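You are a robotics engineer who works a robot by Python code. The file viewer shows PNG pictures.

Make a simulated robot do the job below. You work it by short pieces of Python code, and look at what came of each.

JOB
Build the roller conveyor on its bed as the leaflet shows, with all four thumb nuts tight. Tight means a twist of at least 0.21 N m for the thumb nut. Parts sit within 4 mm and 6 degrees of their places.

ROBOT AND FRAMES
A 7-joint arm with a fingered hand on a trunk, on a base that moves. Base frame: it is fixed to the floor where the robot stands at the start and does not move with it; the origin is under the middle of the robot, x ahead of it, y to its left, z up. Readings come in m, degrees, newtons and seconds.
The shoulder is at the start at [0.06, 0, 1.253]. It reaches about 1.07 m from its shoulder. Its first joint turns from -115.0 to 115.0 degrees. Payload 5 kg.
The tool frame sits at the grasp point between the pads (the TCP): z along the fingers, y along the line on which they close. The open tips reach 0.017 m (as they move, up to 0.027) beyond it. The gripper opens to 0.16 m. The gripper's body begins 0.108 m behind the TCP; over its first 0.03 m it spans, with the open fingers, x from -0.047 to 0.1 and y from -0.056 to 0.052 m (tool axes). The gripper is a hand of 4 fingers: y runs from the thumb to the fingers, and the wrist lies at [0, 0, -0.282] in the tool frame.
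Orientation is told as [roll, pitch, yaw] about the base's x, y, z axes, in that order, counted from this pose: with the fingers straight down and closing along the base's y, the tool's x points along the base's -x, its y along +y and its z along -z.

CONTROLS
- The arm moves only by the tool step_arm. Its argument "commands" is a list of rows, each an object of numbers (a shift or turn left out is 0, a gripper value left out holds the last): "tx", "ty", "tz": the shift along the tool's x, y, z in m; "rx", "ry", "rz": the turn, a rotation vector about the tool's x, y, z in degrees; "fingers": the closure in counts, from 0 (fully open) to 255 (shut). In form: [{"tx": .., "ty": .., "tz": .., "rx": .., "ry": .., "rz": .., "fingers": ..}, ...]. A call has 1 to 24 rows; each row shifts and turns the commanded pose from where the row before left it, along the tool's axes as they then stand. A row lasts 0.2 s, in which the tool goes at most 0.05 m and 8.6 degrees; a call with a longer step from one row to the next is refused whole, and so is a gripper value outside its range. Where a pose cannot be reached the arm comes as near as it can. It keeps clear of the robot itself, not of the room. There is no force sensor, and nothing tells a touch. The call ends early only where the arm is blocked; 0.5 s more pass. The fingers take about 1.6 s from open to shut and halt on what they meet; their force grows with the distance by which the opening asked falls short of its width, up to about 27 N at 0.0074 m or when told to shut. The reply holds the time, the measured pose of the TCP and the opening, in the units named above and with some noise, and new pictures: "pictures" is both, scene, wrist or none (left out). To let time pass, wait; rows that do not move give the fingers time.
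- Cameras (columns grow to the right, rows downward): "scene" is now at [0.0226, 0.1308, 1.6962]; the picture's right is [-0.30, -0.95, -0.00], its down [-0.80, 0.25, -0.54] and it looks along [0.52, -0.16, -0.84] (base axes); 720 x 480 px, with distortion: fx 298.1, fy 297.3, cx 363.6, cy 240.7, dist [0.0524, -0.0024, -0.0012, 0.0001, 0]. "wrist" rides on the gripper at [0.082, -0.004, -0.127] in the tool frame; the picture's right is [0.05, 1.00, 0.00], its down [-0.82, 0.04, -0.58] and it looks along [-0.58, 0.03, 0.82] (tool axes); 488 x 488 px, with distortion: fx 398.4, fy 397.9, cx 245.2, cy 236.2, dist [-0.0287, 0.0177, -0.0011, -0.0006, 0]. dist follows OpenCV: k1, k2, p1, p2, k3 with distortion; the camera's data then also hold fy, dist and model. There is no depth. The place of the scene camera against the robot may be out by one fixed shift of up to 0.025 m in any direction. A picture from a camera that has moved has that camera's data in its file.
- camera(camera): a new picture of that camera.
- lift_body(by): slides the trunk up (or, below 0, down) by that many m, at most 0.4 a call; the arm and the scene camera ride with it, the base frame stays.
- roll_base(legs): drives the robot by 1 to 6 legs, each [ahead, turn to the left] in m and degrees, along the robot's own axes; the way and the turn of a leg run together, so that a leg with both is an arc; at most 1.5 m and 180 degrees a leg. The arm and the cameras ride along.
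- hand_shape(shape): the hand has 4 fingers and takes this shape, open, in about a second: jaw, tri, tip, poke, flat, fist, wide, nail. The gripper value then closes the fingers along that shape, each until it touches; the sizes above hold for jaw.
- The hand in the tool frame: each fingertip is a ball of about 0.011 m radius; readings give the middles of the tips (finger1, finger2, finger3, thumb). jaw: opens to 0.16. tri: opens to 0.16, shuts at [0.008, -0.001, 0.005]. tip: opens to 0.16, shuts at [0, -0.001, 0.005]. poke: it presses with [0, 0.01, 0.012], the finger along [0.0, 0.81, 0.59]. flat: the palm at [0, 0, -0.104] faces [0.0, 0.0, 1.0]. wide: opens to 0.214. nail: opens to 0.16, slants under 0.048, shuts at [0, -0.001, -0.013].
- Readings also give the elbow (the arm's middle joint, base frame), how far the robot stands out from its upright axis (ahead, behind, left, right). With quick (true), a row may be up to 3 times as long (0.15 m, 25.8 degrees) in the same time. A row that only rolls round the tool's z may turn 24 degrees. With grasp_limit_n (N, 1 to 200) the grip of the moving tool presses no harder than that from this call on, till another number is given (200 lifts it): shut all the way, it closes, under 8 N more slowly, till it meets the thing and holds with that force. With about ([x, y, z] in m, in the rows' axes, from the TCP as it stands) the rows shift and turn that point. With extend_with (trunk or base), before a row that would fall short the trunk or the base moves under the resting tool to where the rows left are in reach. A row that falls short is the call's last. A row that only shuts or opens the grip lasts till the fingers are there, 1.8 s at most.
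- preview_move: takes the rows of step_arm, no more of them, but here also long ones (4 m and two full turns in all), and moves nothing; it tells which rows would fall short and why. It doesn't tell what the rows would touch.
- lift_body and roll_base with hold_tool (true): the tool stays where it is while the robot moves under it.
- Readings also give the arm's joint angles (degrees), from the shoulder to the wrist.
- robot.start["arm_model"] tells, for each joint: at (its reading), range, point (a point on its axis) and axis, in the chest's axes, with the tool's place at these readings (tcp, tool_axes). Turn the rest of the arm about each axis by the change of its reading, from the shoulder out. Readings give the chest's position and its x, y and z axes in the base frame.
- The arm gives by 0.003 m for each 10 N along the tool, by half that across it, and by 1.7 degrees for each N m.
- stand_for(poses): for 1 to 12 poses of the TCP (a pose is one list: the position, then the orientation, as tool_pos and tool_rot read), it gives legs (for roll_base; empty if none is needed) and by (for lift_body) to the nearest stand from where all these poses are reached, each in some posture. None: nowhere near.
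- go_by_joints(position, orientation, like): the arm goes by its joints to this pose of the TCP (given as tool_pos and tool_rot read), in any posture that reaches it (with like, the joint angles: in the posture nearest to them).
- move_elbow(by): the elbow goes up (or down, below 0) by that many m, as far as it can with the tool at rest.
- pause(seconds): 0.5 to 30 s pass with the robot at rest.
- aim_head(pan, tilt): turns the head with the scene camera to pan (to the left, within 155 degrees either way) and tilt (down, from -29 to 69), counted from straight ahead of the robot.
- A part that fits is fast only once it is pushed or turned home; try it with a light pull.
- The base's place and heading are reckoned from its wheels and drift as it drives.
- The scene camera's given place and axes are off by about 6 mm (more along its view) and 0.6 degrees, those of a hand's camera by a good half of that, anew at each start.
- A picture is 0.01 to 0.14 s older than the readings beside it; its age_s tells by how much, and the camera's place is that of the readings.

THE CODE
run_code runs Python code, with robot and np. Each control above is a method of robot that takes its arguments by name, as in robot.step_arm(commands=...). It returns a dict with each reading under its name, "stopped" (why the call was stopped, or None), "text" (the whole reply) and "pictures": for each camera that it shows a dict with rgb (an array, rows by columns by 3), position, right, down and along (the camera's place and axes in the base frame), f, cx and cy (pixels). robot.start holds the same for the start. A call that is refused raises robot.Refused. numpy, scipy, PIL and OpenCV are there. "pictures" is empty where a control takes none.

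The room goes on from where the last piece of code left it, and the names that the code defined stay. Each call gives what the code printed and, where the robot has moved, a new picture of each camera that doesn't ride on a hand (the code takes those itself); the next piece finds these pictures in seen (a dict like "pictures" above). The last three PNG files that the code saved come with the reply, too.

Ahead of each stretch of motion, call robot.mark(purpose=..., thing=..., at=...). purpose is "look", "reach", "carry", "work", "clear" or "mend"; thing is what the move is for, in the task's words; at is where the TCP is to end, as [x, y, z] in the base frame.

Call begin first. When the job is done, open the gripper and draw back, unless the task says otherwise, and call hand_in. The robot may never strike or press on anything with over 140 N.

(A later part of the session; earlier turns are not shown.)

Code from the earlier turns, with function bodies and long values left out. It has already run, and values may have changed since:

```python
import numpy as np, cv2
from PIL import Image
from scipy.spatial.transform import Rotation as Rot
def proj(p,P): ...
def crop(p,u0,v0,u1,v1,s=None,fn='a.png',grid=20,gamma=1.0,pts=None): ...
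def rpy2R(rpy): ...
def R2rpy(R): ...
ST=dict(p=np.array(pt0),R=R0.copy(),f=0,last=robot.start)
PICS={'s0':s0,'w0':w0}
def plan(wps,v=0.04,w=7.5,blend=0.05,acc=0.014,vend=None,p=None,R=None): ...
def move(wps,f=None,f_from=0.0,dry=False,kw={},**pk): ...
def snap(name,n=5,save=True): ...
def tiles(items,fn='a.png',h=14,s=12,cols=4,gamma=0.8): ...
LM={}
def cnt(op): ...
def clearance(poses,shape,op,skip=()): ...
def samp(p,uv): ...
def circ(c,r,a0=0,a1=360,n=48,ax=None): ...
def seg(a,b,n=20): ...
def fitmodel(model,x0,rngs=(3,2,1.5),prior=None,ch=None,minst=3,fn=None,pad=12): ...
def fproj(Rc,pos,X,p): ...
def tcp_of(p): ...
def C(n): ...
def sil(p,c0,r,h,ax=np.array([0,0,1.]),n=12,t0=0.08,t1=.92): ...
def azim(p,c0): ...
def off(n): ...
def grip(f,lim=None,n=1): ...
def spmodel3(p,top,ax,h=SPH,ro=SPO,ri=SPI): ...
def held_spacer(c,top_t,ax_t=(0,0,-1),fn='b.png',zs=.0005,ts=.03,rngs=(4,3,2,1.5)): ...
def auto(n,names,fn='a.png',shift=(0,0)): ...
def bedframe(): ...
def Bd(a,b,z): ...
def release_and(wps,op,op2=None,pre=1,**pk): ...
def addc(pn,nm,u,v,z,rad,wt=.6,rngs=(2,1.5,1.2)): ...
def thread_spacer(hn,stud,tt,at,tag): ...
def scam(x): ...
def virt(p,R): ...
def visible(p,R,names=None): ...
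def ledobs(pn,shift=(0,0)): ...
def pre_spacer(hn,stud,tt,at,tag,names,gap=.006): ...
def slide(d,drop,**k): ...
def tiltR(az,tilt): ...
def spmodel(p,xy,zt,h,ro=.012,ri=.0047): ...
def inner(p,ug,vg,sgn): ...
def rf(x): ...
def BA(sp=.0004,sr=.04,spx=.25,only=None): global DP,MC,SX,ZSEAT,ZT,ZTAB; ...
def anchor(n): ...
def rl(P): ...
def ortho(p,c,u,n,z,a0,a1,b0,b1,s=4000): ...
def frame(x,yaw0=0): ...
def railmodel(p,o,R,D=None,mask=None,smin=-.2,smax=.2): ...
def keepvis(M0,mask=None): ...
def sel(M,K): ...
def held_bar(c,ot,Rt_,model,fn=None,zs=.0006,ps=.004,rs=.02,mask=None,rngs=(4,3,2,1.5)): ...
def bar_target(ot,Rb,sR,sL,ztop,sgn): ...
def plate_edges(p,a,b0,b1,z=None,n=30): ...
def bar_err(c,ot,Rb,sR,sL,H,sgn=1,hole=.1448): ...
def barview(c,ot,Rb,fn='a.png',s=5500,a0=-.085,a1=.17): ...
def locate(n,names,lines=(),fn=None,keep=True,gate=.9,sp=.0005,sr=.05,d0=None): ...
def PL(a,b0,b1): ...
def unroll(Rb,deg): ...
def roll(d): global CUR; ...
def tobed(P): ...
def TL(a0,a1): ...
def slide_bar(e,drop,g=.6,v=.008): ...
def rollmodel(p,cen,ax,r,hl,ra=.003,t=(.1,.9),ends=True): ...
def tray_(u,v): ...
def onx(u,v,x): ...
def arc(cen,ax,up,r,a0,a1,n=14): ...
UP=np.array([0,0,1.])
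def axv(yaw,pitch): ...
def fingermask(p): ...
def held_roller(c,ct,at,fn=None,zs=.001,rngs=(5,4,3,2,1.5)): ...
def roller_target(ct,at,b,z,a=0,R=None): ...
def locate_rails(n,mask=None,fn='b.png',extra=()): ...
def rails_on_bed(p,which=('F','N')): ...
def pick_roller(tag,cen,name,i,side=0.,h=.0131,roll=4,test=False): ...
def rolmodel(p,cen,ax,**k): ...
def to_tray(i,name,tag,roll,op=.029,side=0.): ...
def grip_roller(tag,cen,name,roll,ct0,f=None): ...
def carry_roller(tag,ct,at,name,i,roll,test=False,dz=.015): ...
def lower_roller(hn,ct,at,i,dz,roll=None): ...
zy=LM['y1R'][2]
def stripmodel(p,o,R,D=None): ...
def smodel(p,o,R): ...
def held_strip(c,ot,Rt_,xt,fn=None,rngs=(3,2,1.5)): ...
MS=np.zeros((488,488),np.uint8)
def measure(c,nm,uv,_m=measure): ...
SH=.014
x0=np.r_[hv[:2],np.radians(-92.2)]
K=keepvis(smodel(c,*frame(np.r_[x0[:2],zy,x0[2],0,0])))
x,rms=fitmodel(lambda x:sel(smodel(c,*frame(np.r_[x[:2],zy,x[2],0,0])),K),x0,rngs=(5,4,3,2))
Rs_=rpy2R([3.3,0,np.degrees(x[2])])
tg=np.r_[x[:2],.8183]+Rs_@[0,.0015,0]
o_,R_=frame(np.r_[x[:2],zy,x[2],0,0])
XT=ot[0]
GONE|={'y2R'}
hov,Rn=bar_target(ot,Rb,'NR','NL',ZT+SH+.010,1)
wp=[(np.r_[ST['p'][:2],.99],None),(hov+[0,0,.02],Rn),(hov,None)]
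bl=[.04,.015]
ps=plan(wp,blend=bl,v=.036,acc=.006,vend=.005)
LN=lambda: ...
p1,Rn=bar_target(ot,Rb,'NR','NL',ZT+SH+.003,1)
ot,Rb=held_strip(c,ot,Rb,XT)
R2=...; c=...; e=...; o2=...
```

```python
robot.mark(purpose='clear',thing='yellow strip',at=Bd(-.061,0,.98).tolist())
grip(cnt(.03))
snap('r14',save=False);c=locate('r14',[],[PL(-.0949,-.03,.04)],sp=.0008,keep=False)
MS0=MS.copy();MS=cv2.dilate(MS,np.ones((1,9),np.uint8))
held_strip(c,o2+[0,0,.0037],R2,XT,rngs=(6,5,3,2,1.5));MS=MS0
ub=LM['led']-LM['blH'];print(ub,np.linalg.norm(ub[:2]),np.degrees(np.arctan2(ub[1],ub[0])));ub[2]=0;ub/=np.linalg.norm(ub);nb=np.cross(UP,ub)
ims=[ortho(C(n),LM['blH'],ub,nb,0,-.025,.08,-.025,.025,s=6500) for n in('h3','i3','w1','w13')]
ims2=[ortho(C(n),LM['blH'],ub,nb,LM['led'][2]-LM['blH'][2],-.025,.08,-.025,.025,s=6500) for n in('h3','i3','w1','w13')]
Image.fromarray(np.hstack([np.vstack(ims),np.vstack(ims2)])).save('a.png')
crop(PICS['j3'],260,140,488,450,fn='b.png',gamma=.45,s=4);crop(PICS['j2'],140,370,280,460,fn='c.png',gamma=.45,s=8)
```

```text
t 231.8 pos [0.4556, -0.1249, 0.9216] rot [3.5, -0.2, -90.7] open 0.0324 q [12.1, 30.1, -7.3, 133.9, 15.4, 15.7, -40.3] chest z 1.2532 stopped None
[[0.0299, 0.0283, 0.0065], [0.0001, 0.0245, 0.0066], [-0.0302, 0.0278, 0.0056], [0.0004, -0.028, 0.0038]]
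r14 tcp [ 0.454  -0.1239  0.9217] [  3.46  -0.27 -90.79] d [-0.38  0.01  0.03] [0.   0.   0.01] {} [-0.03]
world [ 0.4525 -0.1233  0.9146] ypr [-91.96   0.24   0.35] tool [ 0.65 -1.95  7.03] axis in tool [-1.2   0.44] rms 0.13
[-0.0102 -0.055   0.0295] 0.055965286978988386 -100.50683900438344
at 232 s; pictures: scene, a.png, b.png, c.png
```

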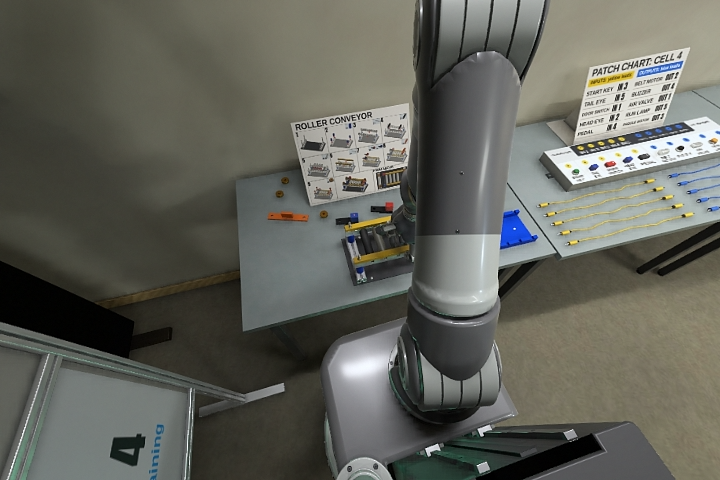

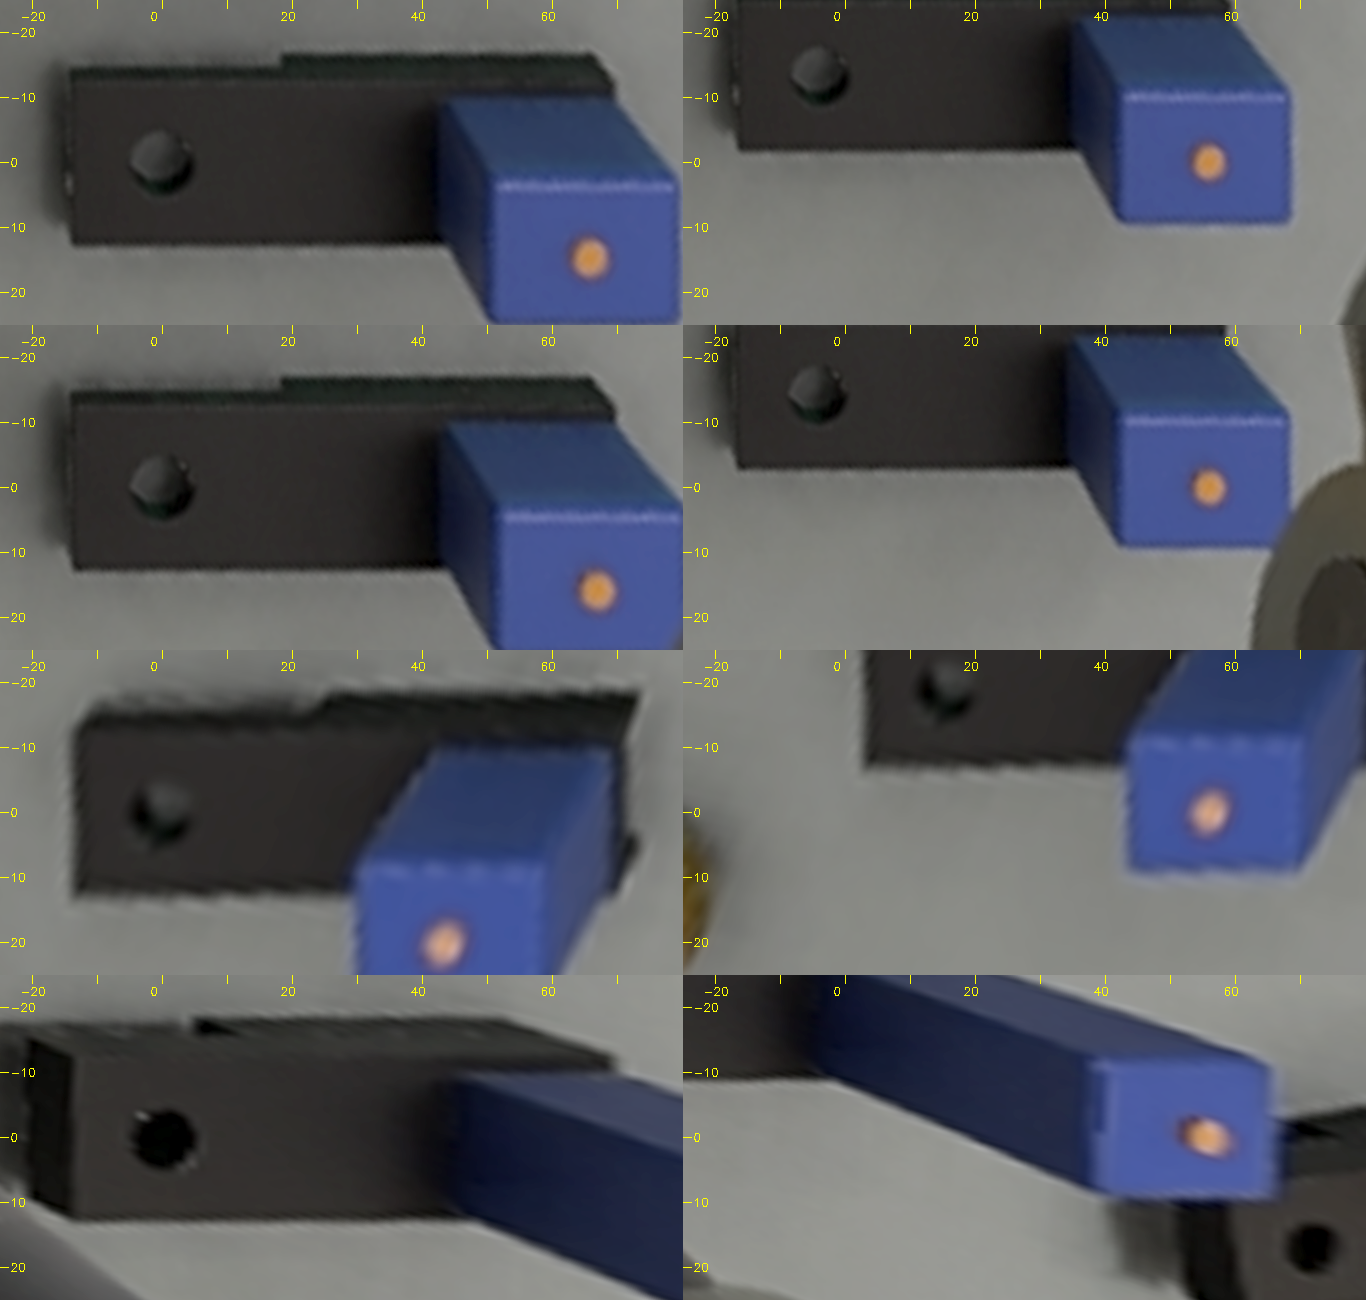

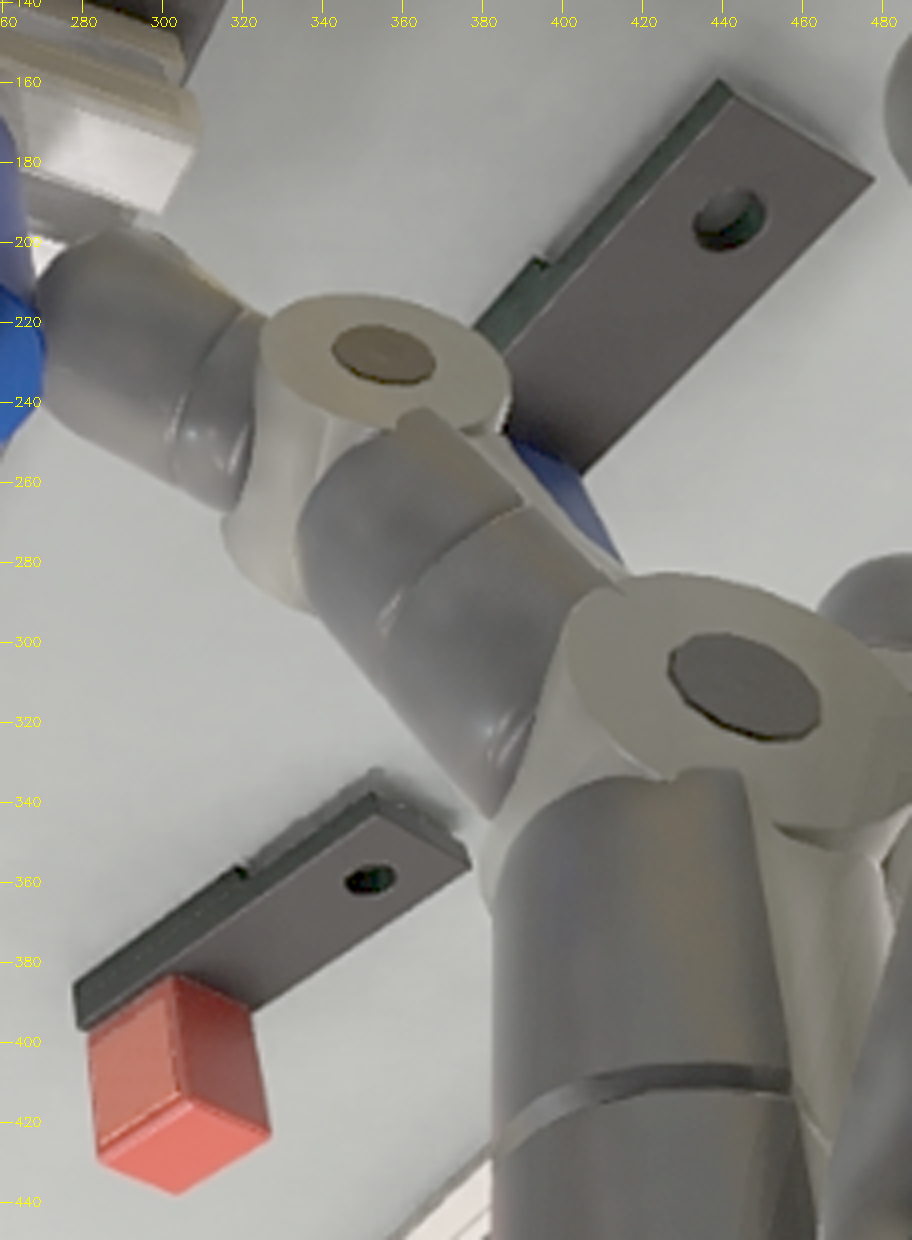

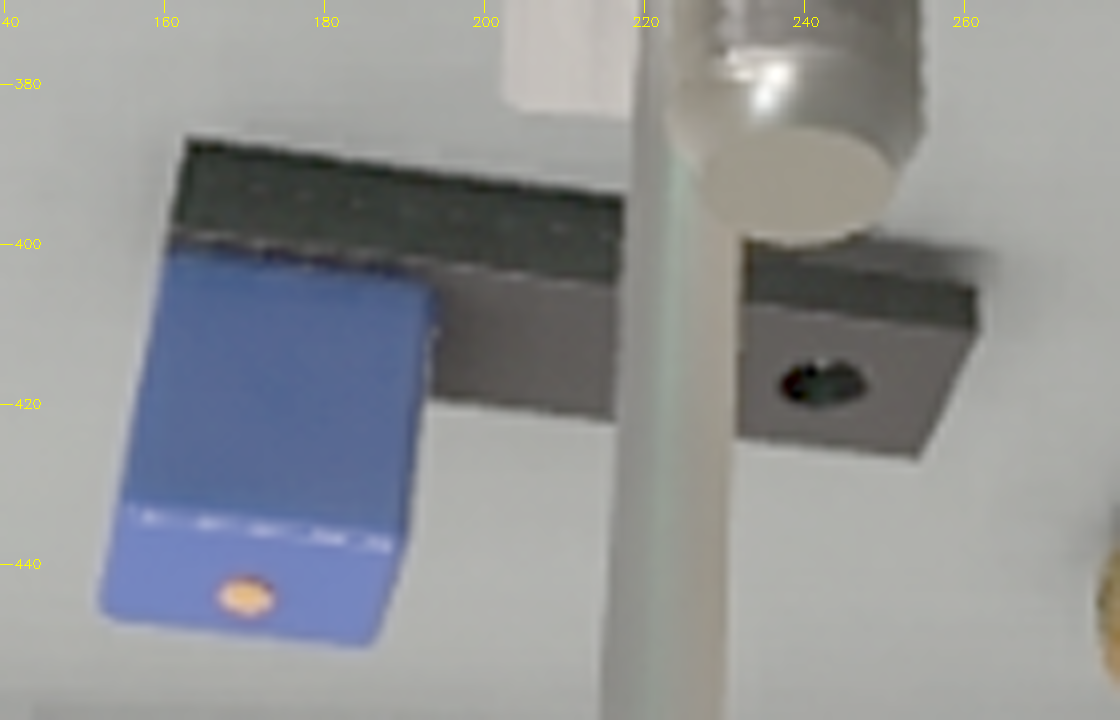

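```python
print({k:np.round(v,4).tolist() for k,v in LM.items()})
print(ST['p'], R2rpy(ST['R']))
```

```text
{'NR': [0.4474, -0.2686, 0.9376], 'FR': [0.5694, -0.2731, 0.9375], 'nutD': [0.6704, -0.3679, 0.8146], 'NL': [0.4582, 0.0213, 0.9377], 'FL': [0.5801, 0.0167, 0.9376], 'scNL': [0.4347, -0.013, 0.8058], 'scFL': [0.6005, -0.0192, 0.8058], 'sp1': [0.6139, -0.4064, 0.8399], 'sp3': [0.8727, -0.6254, 0.84], 'r2R': [0.7722, -0.6285, 0.8255], 'r2L': [0.7845, -0.3388, 0.8255], 'sp2': [0.6014, -0.4886, 0.8399], 'scNR': [0.4265, -0.2327, 0.8059], 'scFR': [0.5923, -0.2389, 0.8059], 'tr1': [0.4789, -0.3826, 0.8033], 'tr2': [0.4721, -0.5664, 0.8033], 'nutC': [0.7374, 0.0798, 0.8145], 'nutB': [0.8877, 0.2232, 0.8145], 'nutA': [0.9533, 0.1913, 0.8145], 'stR': [0.7477, 0.1536, 0.8056], 'r1R': [0.4212, 0.0824, 0.8255], 'led': [0.6789, -0.0241, 0.8399], 'y2R': [0.5591, 0.0784, 0.8133], 'y1R': [0.6125, 0.0816, 0.8133], 'stL': [0.7924, 0.2679, 0.8056], 'rdH': [0.7071, -0.11, 0.8104], 'blH': [0.6891, 0.0309, 0.8104]}
[ 0.4537 -0.1242  0.9198] [  3.1053  -0.424  -91.2629]
at 232 s; pictures: none, as the robot has not moved
```

```python
c=snap('k0')
r=robot.camera(camera='scene')
from PIL import Image
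S0=r['pictures']['scene']
Image.fromarray(S0['rgb']).resize((1440,960),Image.LANCZOS).save('scene.png')
print(r['text'][:1500])
```

```text
taken
at 232 s; pictures: k0.png, scene.png
```

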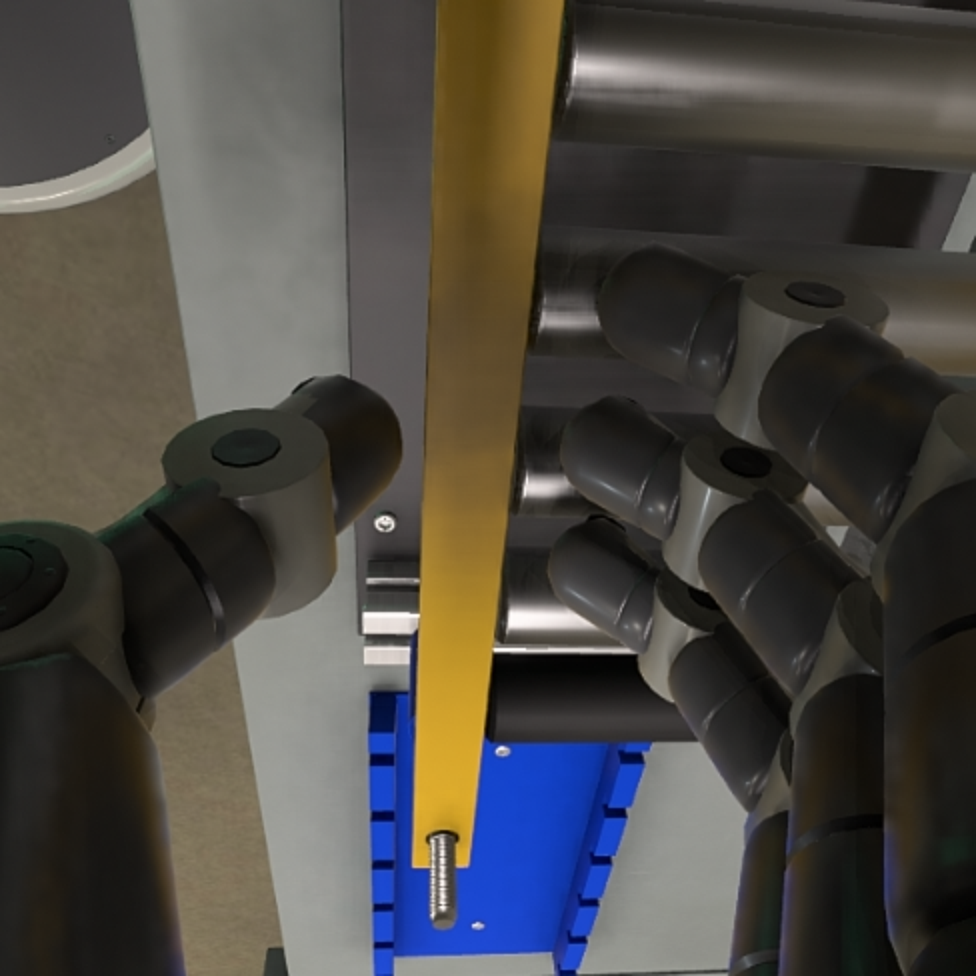

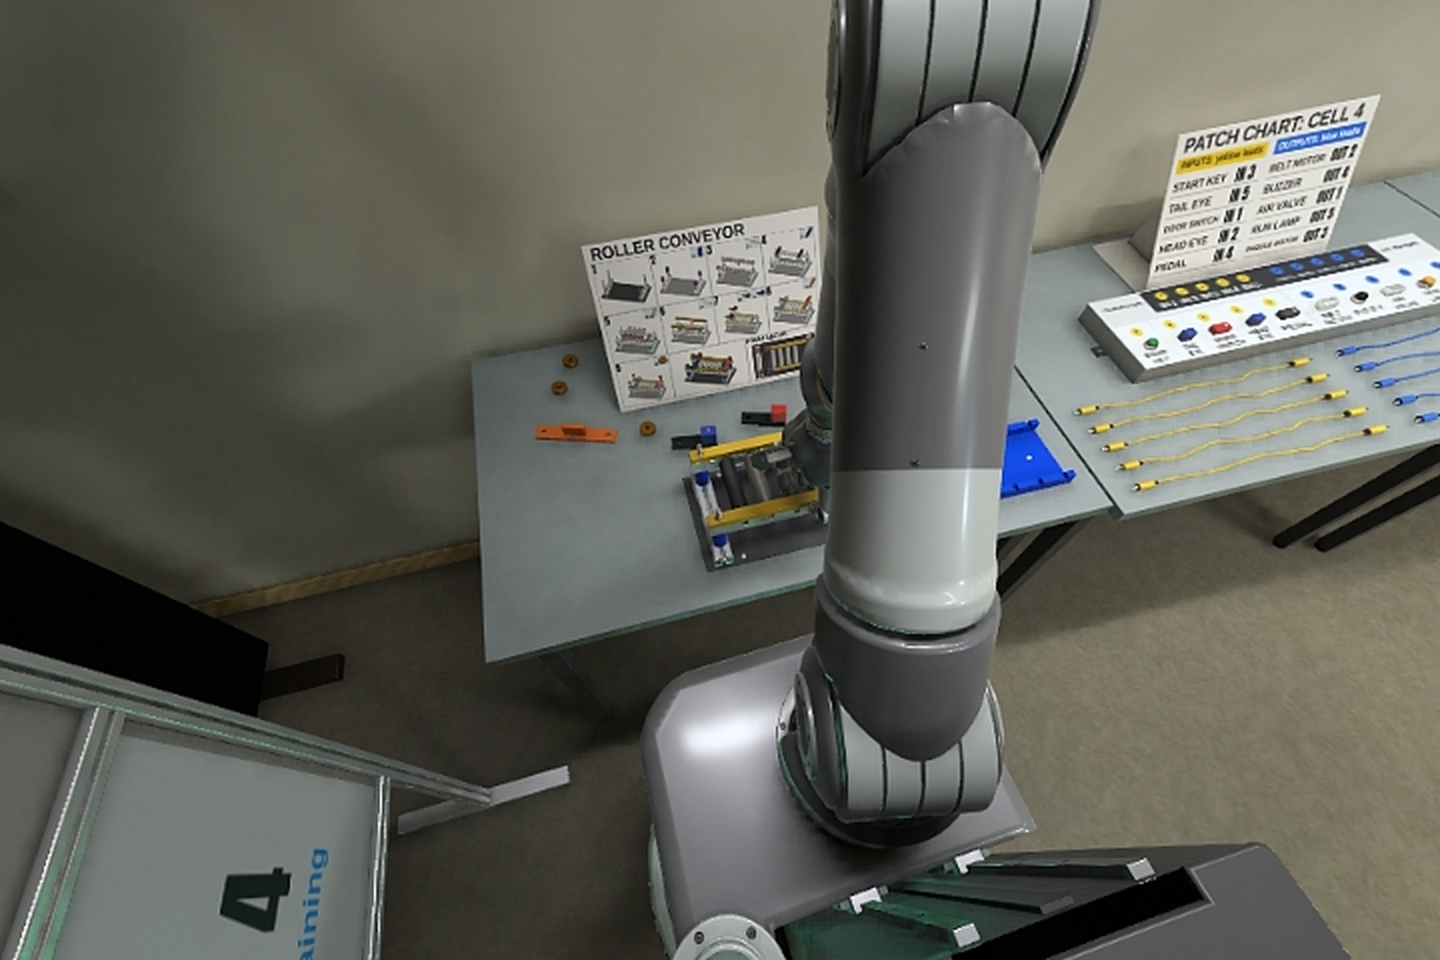

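```python
for n in PICS:
    if n in('s0','_'):continue
    try:
        c=C(n)
        out=[]
        for k in('rdH','blH','led','stR','stL','nutC','nutD'):
            d=LM[k]-c['position']
            if d@c['along']/np.linalg.norm(d)>.75:
                uv=proj(c,LM[k])
                if uv.min()>10 and uv.max()<478: out.append((k,uv.round().astype(int).tolist(),round(np.linalg.norm(d),2)))
        if out:print(n,np.round(c['tcp'],3),np.round(R2rpy(c['Rt'])),out)
    except Exception as e: print(n,e)
```

```text
w0 [ 0.321 -0.392  1.134] [-0.  0. -0.] [('rdH', [406, 320], np.float64(0.71)), ('led', [472, 324], np.float64(0.71)), ('nutD', [249, 300], np.float64(0.62))]
w1 [ 0.459 -0.142  1.12 ] [-0.  0. -0.] [('rdH', [259, 253], np.float64(0.55)), ('blH', [364, 247], np.float64(0.56)), ('led', [328, 252], np.float64(0.52)), ('stR', [437, 280], np.float64(0.65)), ('nutC', [391, 277], np.float64(0.6)), ('nutD', [63, 225], np.float64(0.57))]
w2 [ 0.616 -0.409  0.896] [ -0.   0. -45.] [('nutD', [361, 167], np.float64(0.23))]
g1 [ 0.617 -0.405  0.838] [ -0.   0. -45.] [('nutD', [383, 229], np.float64(0.19))]
h1 [ 0.448 -0.268  1.   ] [ -0.  -0. -45.] [('nutD', [313, 309], np.float64(0.45))]
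i1 [ 0.449 -0.268  0.962] [ -0.   0. -45.] [('nutD', [317, 336], np.float64(0.42))]
j1 [ 0.449 -0.268  0.87 ] [ -0.   0. -45.] [('nutD', [333, 422], np.float64(0.37))]
h2 [0.455 0.021 1.006] [-0. -0. -0.] [('rdH', [118, 311], np.float64(0.48)), ('blH', [243, 304], np.float64(0.45)), ('led', [190, 316], np.float64(0.42)), ('stR', [341, 339], np.float64(0.51)), ('stL', [422, 364], np.float64(0.59)), ('nutC', [283, 337], np.float64(0.49))]
i2 [0.459 0.024 0.962] [ 0.  0. -0.] [('rdH', [102, 339], np.float64(0.45)), ('blH', [238, 332], np.float64(0.42)), ('led', [180, 347], np.float64(0.39)), ('stR', [345, 367], np.float64(0.48)), ('stL', [431, 393], np.float64(0.56)), ('nutC', [281, 366], np.float64(0.46))]
j2 [0.457 0.021 0.871] [ 0. -0. -0.] [('rdH', [77, 424], np.float64(0.4)), ('blH', [242, 417], np.float64(0.37)), ('led', [170, 445], np.float64(0.34)), ('stR', [369, 449], np.float64(0.44)), ('stL', [470, 472], np.float64(0.52)), ('nutC', [294, 452], np.float64(0.41))]
m0 [0.587 0.313 0.906] [-0.  0. -0.] [('stR', [35, 316], np.float64(0.37)), ('stL', [180, 356], np.float64(0.37))]
w3 [0.755 0.31  0.905] [-0. -0. -0.] [('stL', [173, 188], np.float64(0.26))]
g3 [0.756 0.311 0.84 ] [ 0. -0. -0.] [('stL', [151, 248], np.float64(0.2))]
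h3 [0.577 0.017 1.01 ] [  0.  -0. -75.] [('rdH', [326, 249], np.float64(0.41)), ('blH', [378, 113], np.float64(0.36)), ('led', [345, 184], np.float64(0.34)), ('nutC', [467, 74], np.float64(0.37)), ('nutD', [222, 388], np.float64(0.58))]
i3 [0.581 0.018 0.984] [ -0.  -0. -75.] [('rdH', [327, 265], np.float64(0.39)), ('blH', [384, 123], np.float64(0.33)), ('led', [348, 199], np.float64(0.32)), ('nutD', [218, 405], np.float64(0.56))]
j3 [0.581 0.018 0.874] [  0.  -0. -75.] [('rdH', [352, 360], np.float64(0.32)), ('blH', [442, 195], np.float64(0.24)), ('led', [389, 300], np.float64(0.23))]
h4 [ 0.566 -0.271  0.987] [  3. -32. -80.] [('nutD', [336, 94], np.float64(0.35))]
i4 [ 0.568 -0.268  0.979] [  3. -32. -80.] [('nutD', [334, 104], np.float64(0.35))]
i4b [ 0.57  -0.268  0.962] [  3. -32. -80.] [('nutD', [333, 121], np.float64(0.34))]
j4 [ 0.567 -0.268  0.87 ] [  3. -32. -80.] [('nutD', [349, 226], np.float64(0.29))]
h5 [ 0.575 -0.128  0.978] [  0.  -0. -92.] [('rdH', [429, 77], np.float64(0.33)), ('nutD', [327, 330], np.float64(0.44))]
i5 [ 0.577 -0.128  0.966] [  1.  -1. -92.] [('rdH', [434, 78], np.float64(0.31)), ('nutD', [327, 336], np.float64(0.43))]
i5b [ 0.576 -0.127  0.949] [  1.  -1. -92.] [('rdH', [444, 87], np.float64(0.3)), ('nutD', [330, 350], np.float64(0.43))]
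j5 [ 0.578 -0.128  0.896] [  1.  -1. -92.] [('nutD', [339, 398], np.float64(0.39))]
m1 [0.567 0.225 0.885] [  0.   0. -92.] [('rdH', [377, 460], np.float64(0.48)), ('blH', [391, 376], np.float64(0.36)), ('led', [374, 446], np.float64(0.39)), ('nutC', [472, 341], np.float64(0.34))]
v6 [ 0.484 -0.015  0.993] [ -0.   0. -92.] [('nutD', [386, 383], np.float64(0.56))]
h6 [ 0.454 -0.123  0.969] [  0.   1. -93.] [('nutD', [447, 342], np.float64(0.48))]
i6 [ 0.456 -0.124  0.96 ] [  0.   1. -92.] [('nutD', [447, 351], np.float64(0.47))]
i6b [ 0.456 -0.124  0.947] [  0.   1. -92.] [('nutD', [452, 361], np.float64(0.47))]
j6 [ 0.456 -0.124  0.894] [  0.   1. -92.] [('nutD', [477, 410], np.float64(0.44))]
w13 [0.621 0.227 0.873] [  3.  -0. -94.] [('rdH', [329, 466], np.float64(0.47)), ('blH', [327, 385], np.float64(0.34)), ('led', [315, 456], np.float64(0.37)), ('stR', [439, 258], np.float64(0.28)), ('nutC', [402, 346], np.float64(0.32))]
k13 [0.623 0.225 0.819] [  3.   0. -93.] [('blH', [340, 452], np.float64(0.32)), ('nutC', [429, 414], np.float64(0.29))]
g13 [0.624 0.226 0.819] [  3.   0. -94.] [('blH', [339, 454], np.float64(0.32)), ('nutC', [429, 416], np.float64(0.29))]
l13 [0.623 0.226 0.832] [  4.   0. -94.] [('blH', [336, 434], np.float64(0.32)), ('stR', [467, 301], np.float64(0.25)), ('nutC', [421, 395], np.float64(0.29))]
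h13 [ 0.577 -0.129  0.963] [  3.   0. -92.] [('rdH', [420, 79], np.float64(0.31)), ('nutD', [320, 338], np.float64(0.43))]
i13 [ 0.577 -0.128  0.959] [  3.   0. -92.] [('rdH', [423, 83], np.float64(0.31)), ('nutD', [321, 343], np.float64(0.43))]
i13b [ 0.577 -0.129  0.948] [  3.   0. -92.] [('rdH', [430, 83], np.float64(0.3)), ('nutD', [325, 350], np.float64(0.42))]
j13 [ 0.577 -0.129  0.919] [  3.   0. -92.] [('rdH', [451, 95], np.float64(0.28)), ('nutD', [332, 373], np.float64(0.41))]
w14 [0.565 0.223 0.873] [  3.   0. -92.] [('rdH', [375, 462], np.float64(0.48)), ('blH', [389, 380], np.float64(0.36)), ('led', [375, 452], np.float64(0.39)), ('nutC', [471, 341], np.float64(0.34))]
g14 [0.567 0.222 0.82 ] [  3.   0. -92.] [('blH', [411, 446], np.float64(0.33))]
h14 [ 0.456 -0.124  0.968] [  3.  -0. -92.] [('nutD', [430, 333], np.float64(0.48))]
i14 [ 0.456 -0.124  0.961] [  3.  -0. -91.] [('nutD', [426, 338], np.float64(0.48))]
i14b [ 0.455 -0.125  0.95 ] [  3.  -0. -91.] [('nutD', [432, 346], np.float64(0.47))]
j14 [ 0.454 -0.124  0.922] [  3.  -0. -91.] [('nutD', [444, 369], np.float64(0.46))]
r14 [ 0.454 -0.124  0.922] [  3.  -0. -91.] [('nutD', [444, 369], np.float64(0.46))]
k0 [ 0.455 -0.124  0.922] [  3.  -0. -91.] [('nutD', [443, 369], np.float64(0.46))]
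at 232 s; pictures: none, as the robot has not moved
```

```python
tiles([(PICS['h3'],315,275,'h3 red',[(0,0)]),(PICS['j3'],335,390,'j3 red',[(0,0)]),(PICS['i13b'],415,110,'i13b red',[(0,0)]),(PICS['j3'],410,255,'j3 blue',[(0,0)]),(PICS['h3'],360,150,'h3 blue',[(0,0)]),(PICS['j2'],200,440,'j2 blue',[(0,0)])],fn='a.png',h=75,s=4,cols=3,gamma=.6)
Image.fromarray(PICS['w1']['rgb']).resize((1464,1464),Image.BICUBIC).save('b.png')
```

```text
at 232 s; pictures: a.png, b.png
```

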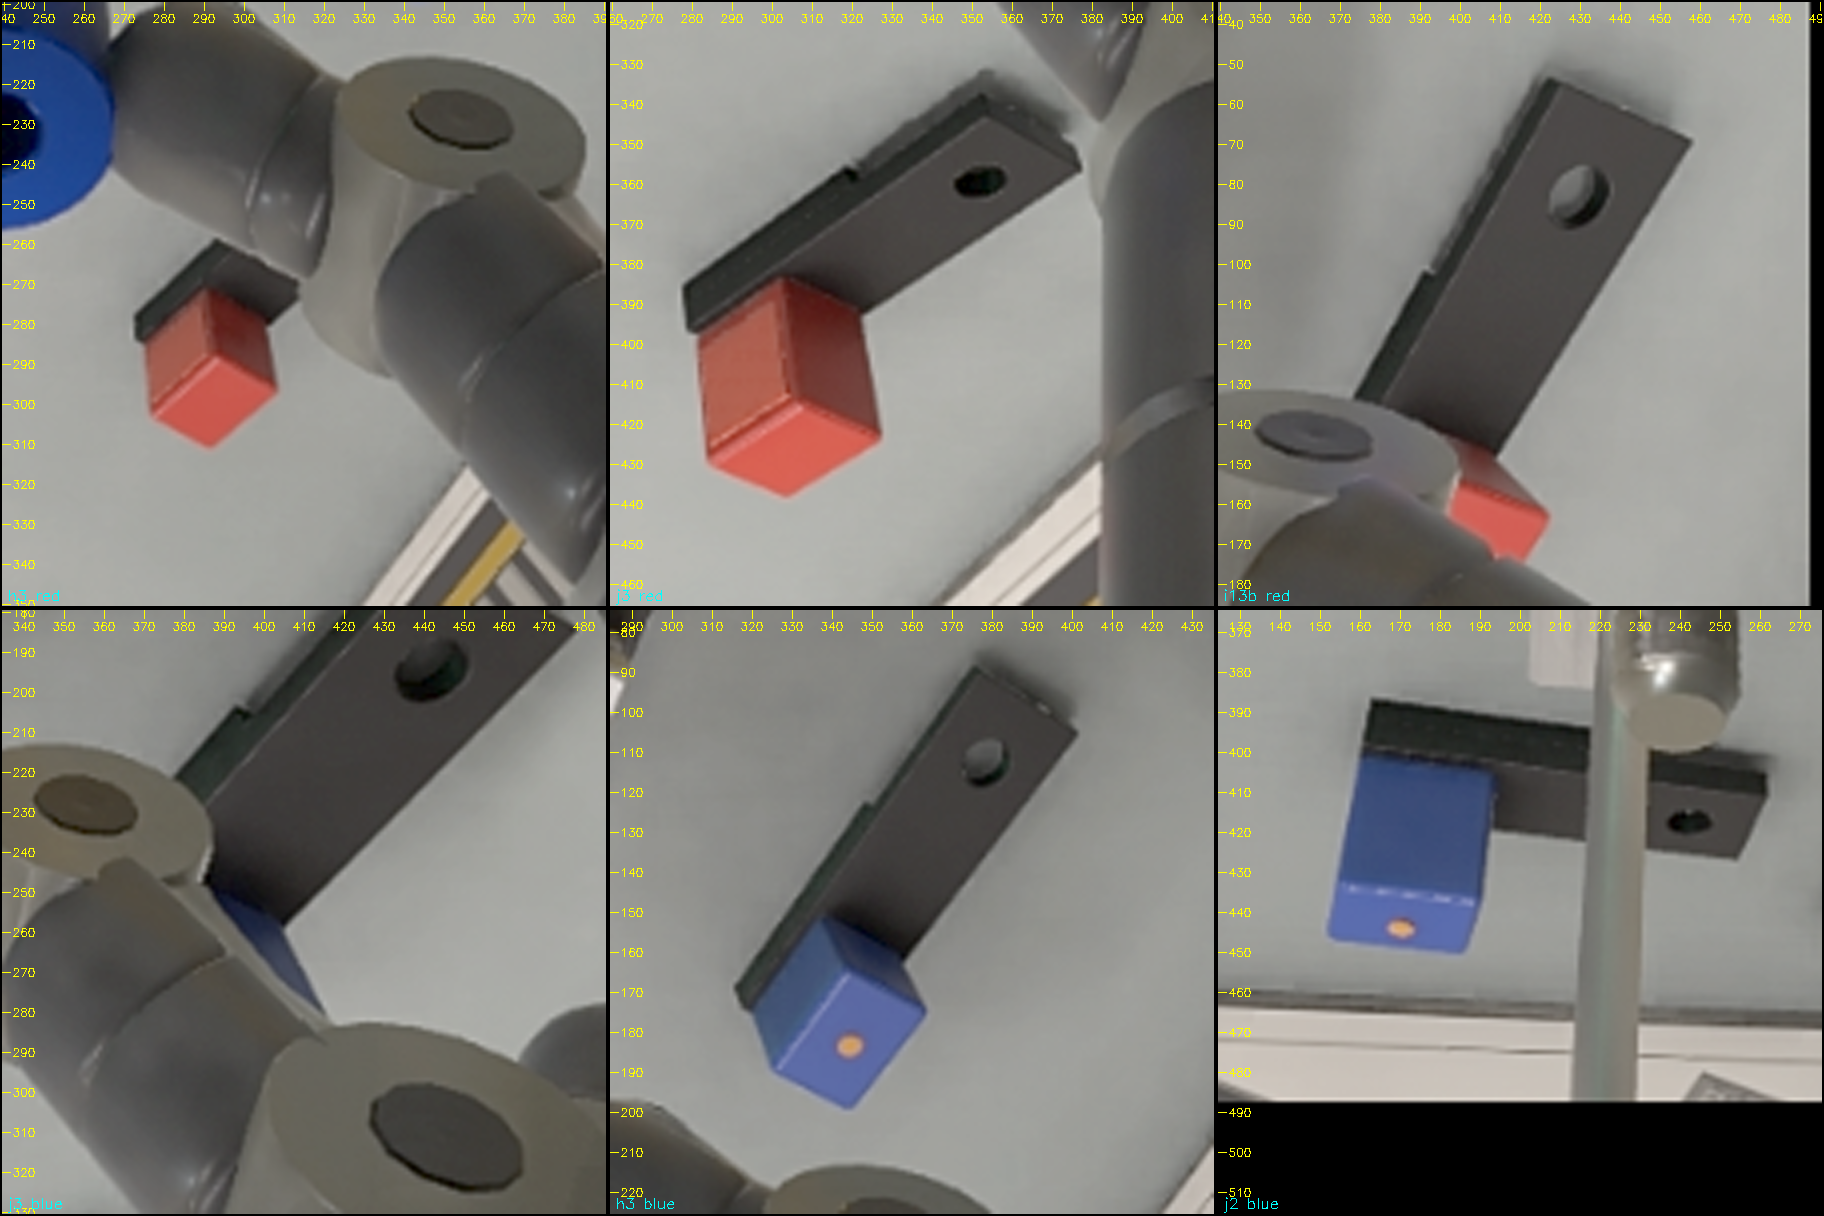

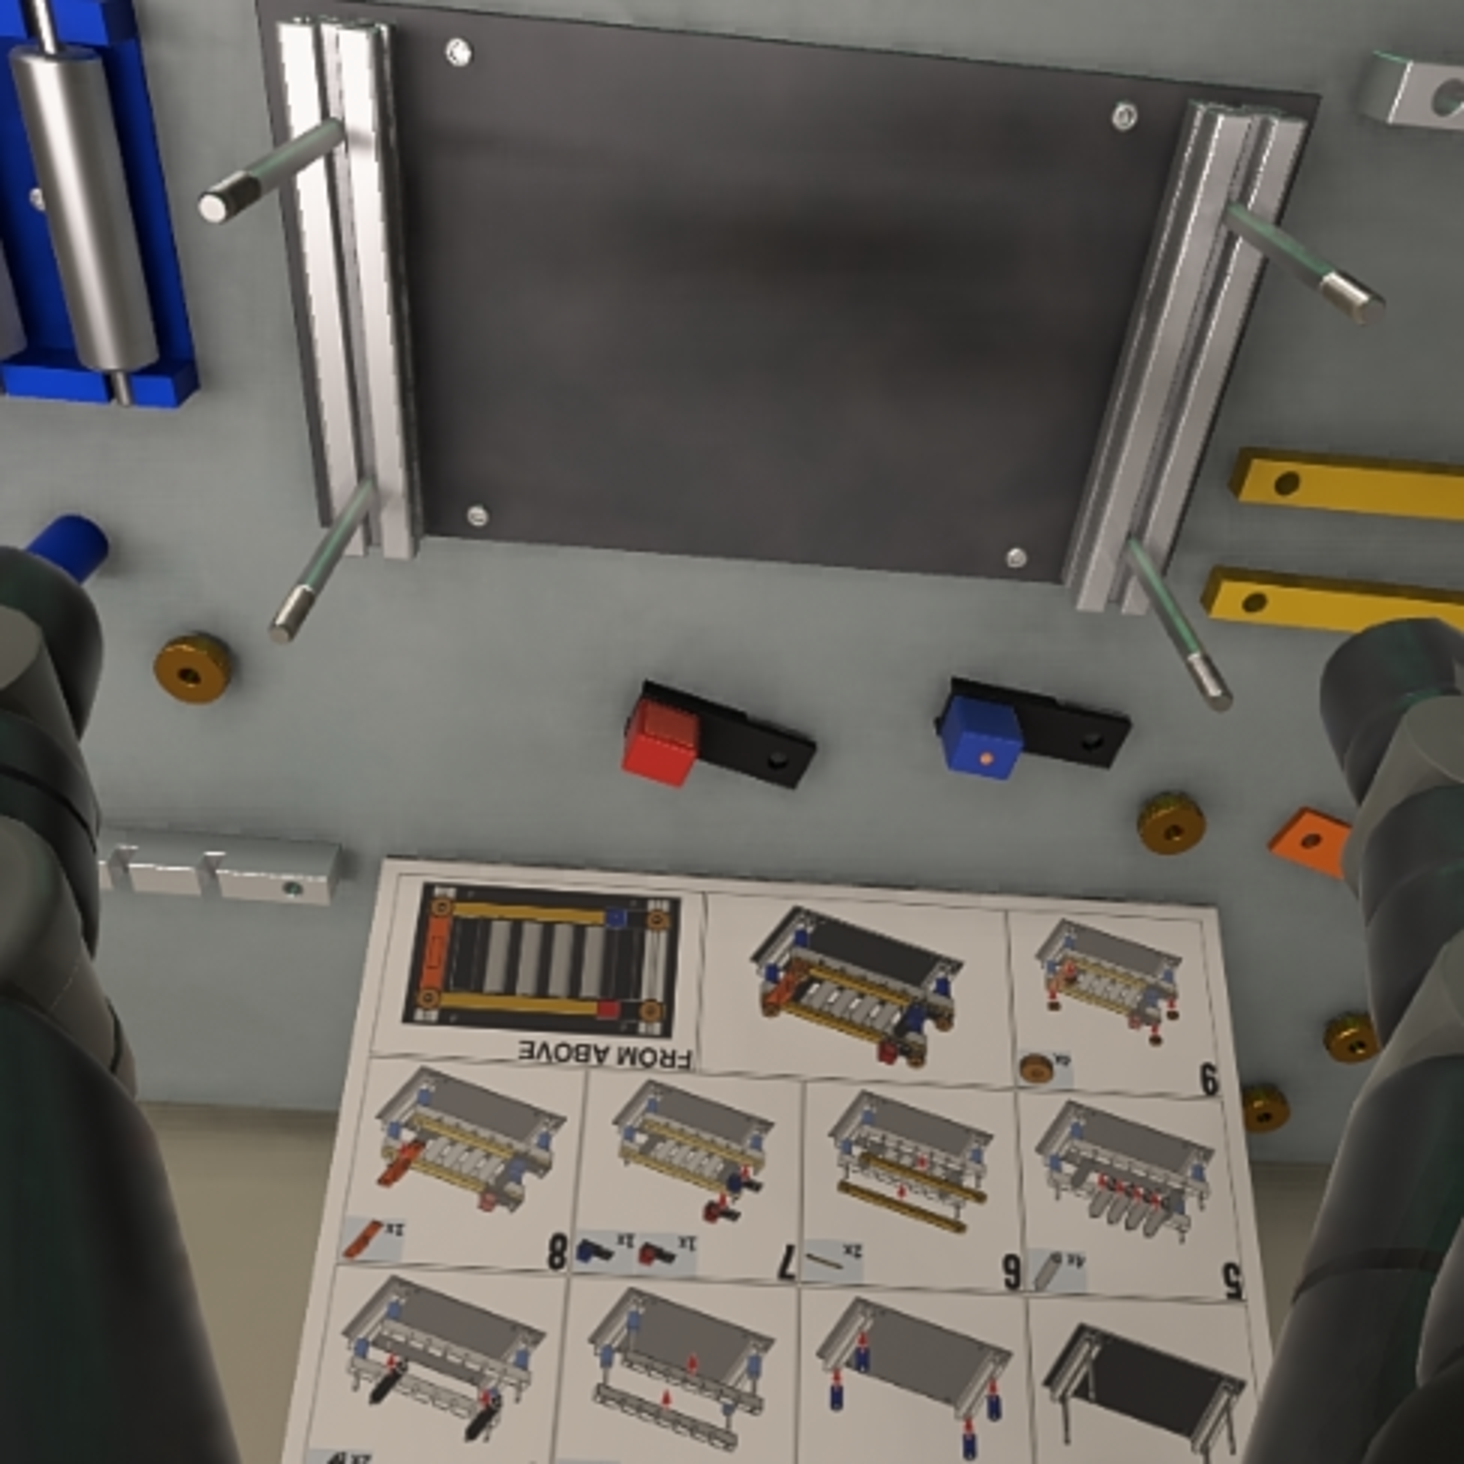

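```python
def boxedges(lo,hi):
    E=[]
    for ax in range(3):
        o=[k for k in range(3) if k!=ax]
        for i in(0,1):
            for j in(0,1):
                a=np.zeros(3);b=np.zeros(3);a[ax]=lo[ax];b[ax]=hi[ax]
                a[o[0]]=b[o[0]]=(lo,hi)[i][o[0]];a[o[1]]=b[o[1]]=(lo,hi)[j][o[1]];E.append((a,b))
    return E
def hidden(cam,P,boxes,eps=.0003):
    h=np.zeros(len(P),bool);D=cam-P
    for lo,hi in boxes:
        lo=np.array(lo)+eps;hi=np.array(hi)-eps
        with np.errstate(all='ignore'):
            t1=(lo-P)/D;t2=(hi-P)/D
        tn=np.minimum(t1,t2).max(1);tf=np.maximum(t1,t2).min(1);h|=(tf>np.maximum(tn,0))&(tn<1)
    return h
BD=dict(a0=-.014,a1=.070,w=.013,t=.005,l0=.02,ld=.006,c0=.043,c1=.069,cw=.010,ch=.029,hr=.0047)
def brk_local(D):
    g=lambda k:D[k]
    a0,a1,w,t,l0,ld,c0,c1,cw,ch,hr=[D[k] for k in BD]
    boxes=[((a0,-w,-t),(a1,w,0)),((l0,-w,-t-ld),(a1,-w+.003,-t+.001)),((l0,w-.003,-t-ld),(a1,w,-t+.001)),((c0,-cw,-.001),(c1,cw,ch))]
    E=[]
    for s in(-1,1):
        E+=[((a0,s*w,0),(a1,s*w,0),24),((a0,s*w,-t),(l0,s*w,-t),10),((l0,s*w,-t-ld),(a1,s*w,-t-ld),14),((l0,s*w,-t-ld),(l0,s*w,-t),3),((a1,s*w,-t-ld),(a1,s*w,0),4),((a0,s*w,-t),(a0,s*w,0),2)]
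    E+=[((a0,-w,0),(a0,w,0),10),((a1,-w,0),(a1,w,0),10),((a0,-w,-t),(a0,w,-t),10)]
    E+=[(a,b,8) for a,b in boxedges((c0,-cw,0),(c1,cw,ch))]
    L=[seg(a,b,n) for a,b,n in E]+[circ([0,0,0],hr,n=32)]
    return L,boxes
def vis_local(c,o,R,L,boxes):
    cam=R.T@(c['position']-o);return [~hidden(cam,P,boxes) for P,T in L]
def to_world(c,o,R,L):return [(c,o+P@R.T,T@R.T) for P,T in L]
def polymask(*polys):
    m=np.zeros((488,488),np.uint8)
    for p in polys:cv2.fillPoly(m,[np.array(p,np.int32)],1)
    return m
def andK(a,b):
    K=[x&y for x,y in zip(a,b)];return [k if k.sum()>1 else k*False for k in K]
keys=list(BD)
views={'red':[('j3',None),('i13b',polymask([(340,128),(385,130),(402,150),(402,200),(340,200)])),('w1',None),('h3',polymask([(285,235),(300,255),(318,272),(318,300),(400,300),(400,200),(240,200),(240,262)]))],
       'blue':[('h3',None),('j3',polymask([(330,208),(375,212),(392,232),(392,250),(420,285),(420,340),(330,340)])),('j2',polymask([(214,360),(262,360),(262,400),(236,402),(233,487),(211,487)])),('w1',None)]}
def bposes(x):return {'red':(np.r_[x[0:2],x[6]],Rot.from_euler('z',x[2]).as_matrix()),'blue':(np.r_[x[3:5],x[6]],Rot.from_euler('z',x[5]).as_matrix())}
x0=np.r_[LM['rdH'][:2],np.radians(-110),LM['blH'][:2],np.radians(-100.5),.8104,[BD[k] for k in keys]]
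CC={n:C(n) for n in('j3','i13b','w1','h3','j2')}
def bm(x):
    L,bx=brk_local(dict(zip(keys,x[7:])));M=[]
    for col,(o,R) in bposes(x).items():
        for n,m in views[col]:M+=to_world(CC[n],o,R,L)
    return M
def bK(x):
    L,bx=brk_local(dict(zip(keys,x[7:])));K=[]
    for col,(o,R) in bposes(x).items():
        for n,m in views[col]:K+=andK(vis_local(CC[n],o,R,L,bx),keepvis(to_world(CC[n],o,R,L),m))
    return K
x=x0
for rg in((4,3),(2,1.5,1.5)):
    K=bK(x);x,rms=fitmodel(lambda x:sel(bm(x),K),x,rngs=rg,prior=lambda x:(x[7:]-x0[7:])/.004)
    print(rms,x[:7].round(4),np.degrees(x[[2,5]]),dict(zip(keys,(x[7:]*1e3).round(1))))
M=sel(bm(x),K)
def pts(n):return np.vstack([np.atleast_2d(proj(m[0],m[1])) for m in M if m[0] is CC[n]])
tiles([(PICS['j3'],330,390,'j3 red',pts('j3')),(PICS['i13b'],415,110,'i13b red',pts('i13b')),(PICS['h3'],358,145,'h3 blue',pts('h3')),(PICS['j2'],205,425,'j2 blue',pts('j2'))],fn='a.png',h=62,s=6,cols=2,gamma=.6)
XB=x.copy()
```

```text
0.30814237359053986 [ 0.7068 -0.1102 -1.8942  0.6891  0.031  -1.7443  0.8105] [-108.5284  -99.9428] {'a0': np.float64(-14.0), 'a1': np.float64(70.0), 'w': np.float64(12.8), 't': np.float64(8.6), 'l0': np.float64(19.9), 'ld': np.float64(2.2), 'c0': np.float64(42.8), 'c1': np.float64(69.8), 'cw': np.float64(10.4), 'ch': np.float64(26.9), 'hr': np.float64(4.7)}
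0.22332223049539457 [ 0.7071 -0.1103 -1.9004  0.6892  0.031  -1.7473  0.8103] [-108.885  -100.1112] {'a0': np.float64(-14.1), 'a1': np.float64(70.0), 'w': np.float64(12.8), 't': np.float64(9.5), 'l0': np.float64(20.2), 'ld': np.float64(1.2), 'c0': np.float64(42.7), 'c1': np.float64(69.7), 'cw': np.float64(10.4), 'ch': np.float64(27.1), 'hr': np.float64(4.8)}
at 232 s; pictures: a.png
```

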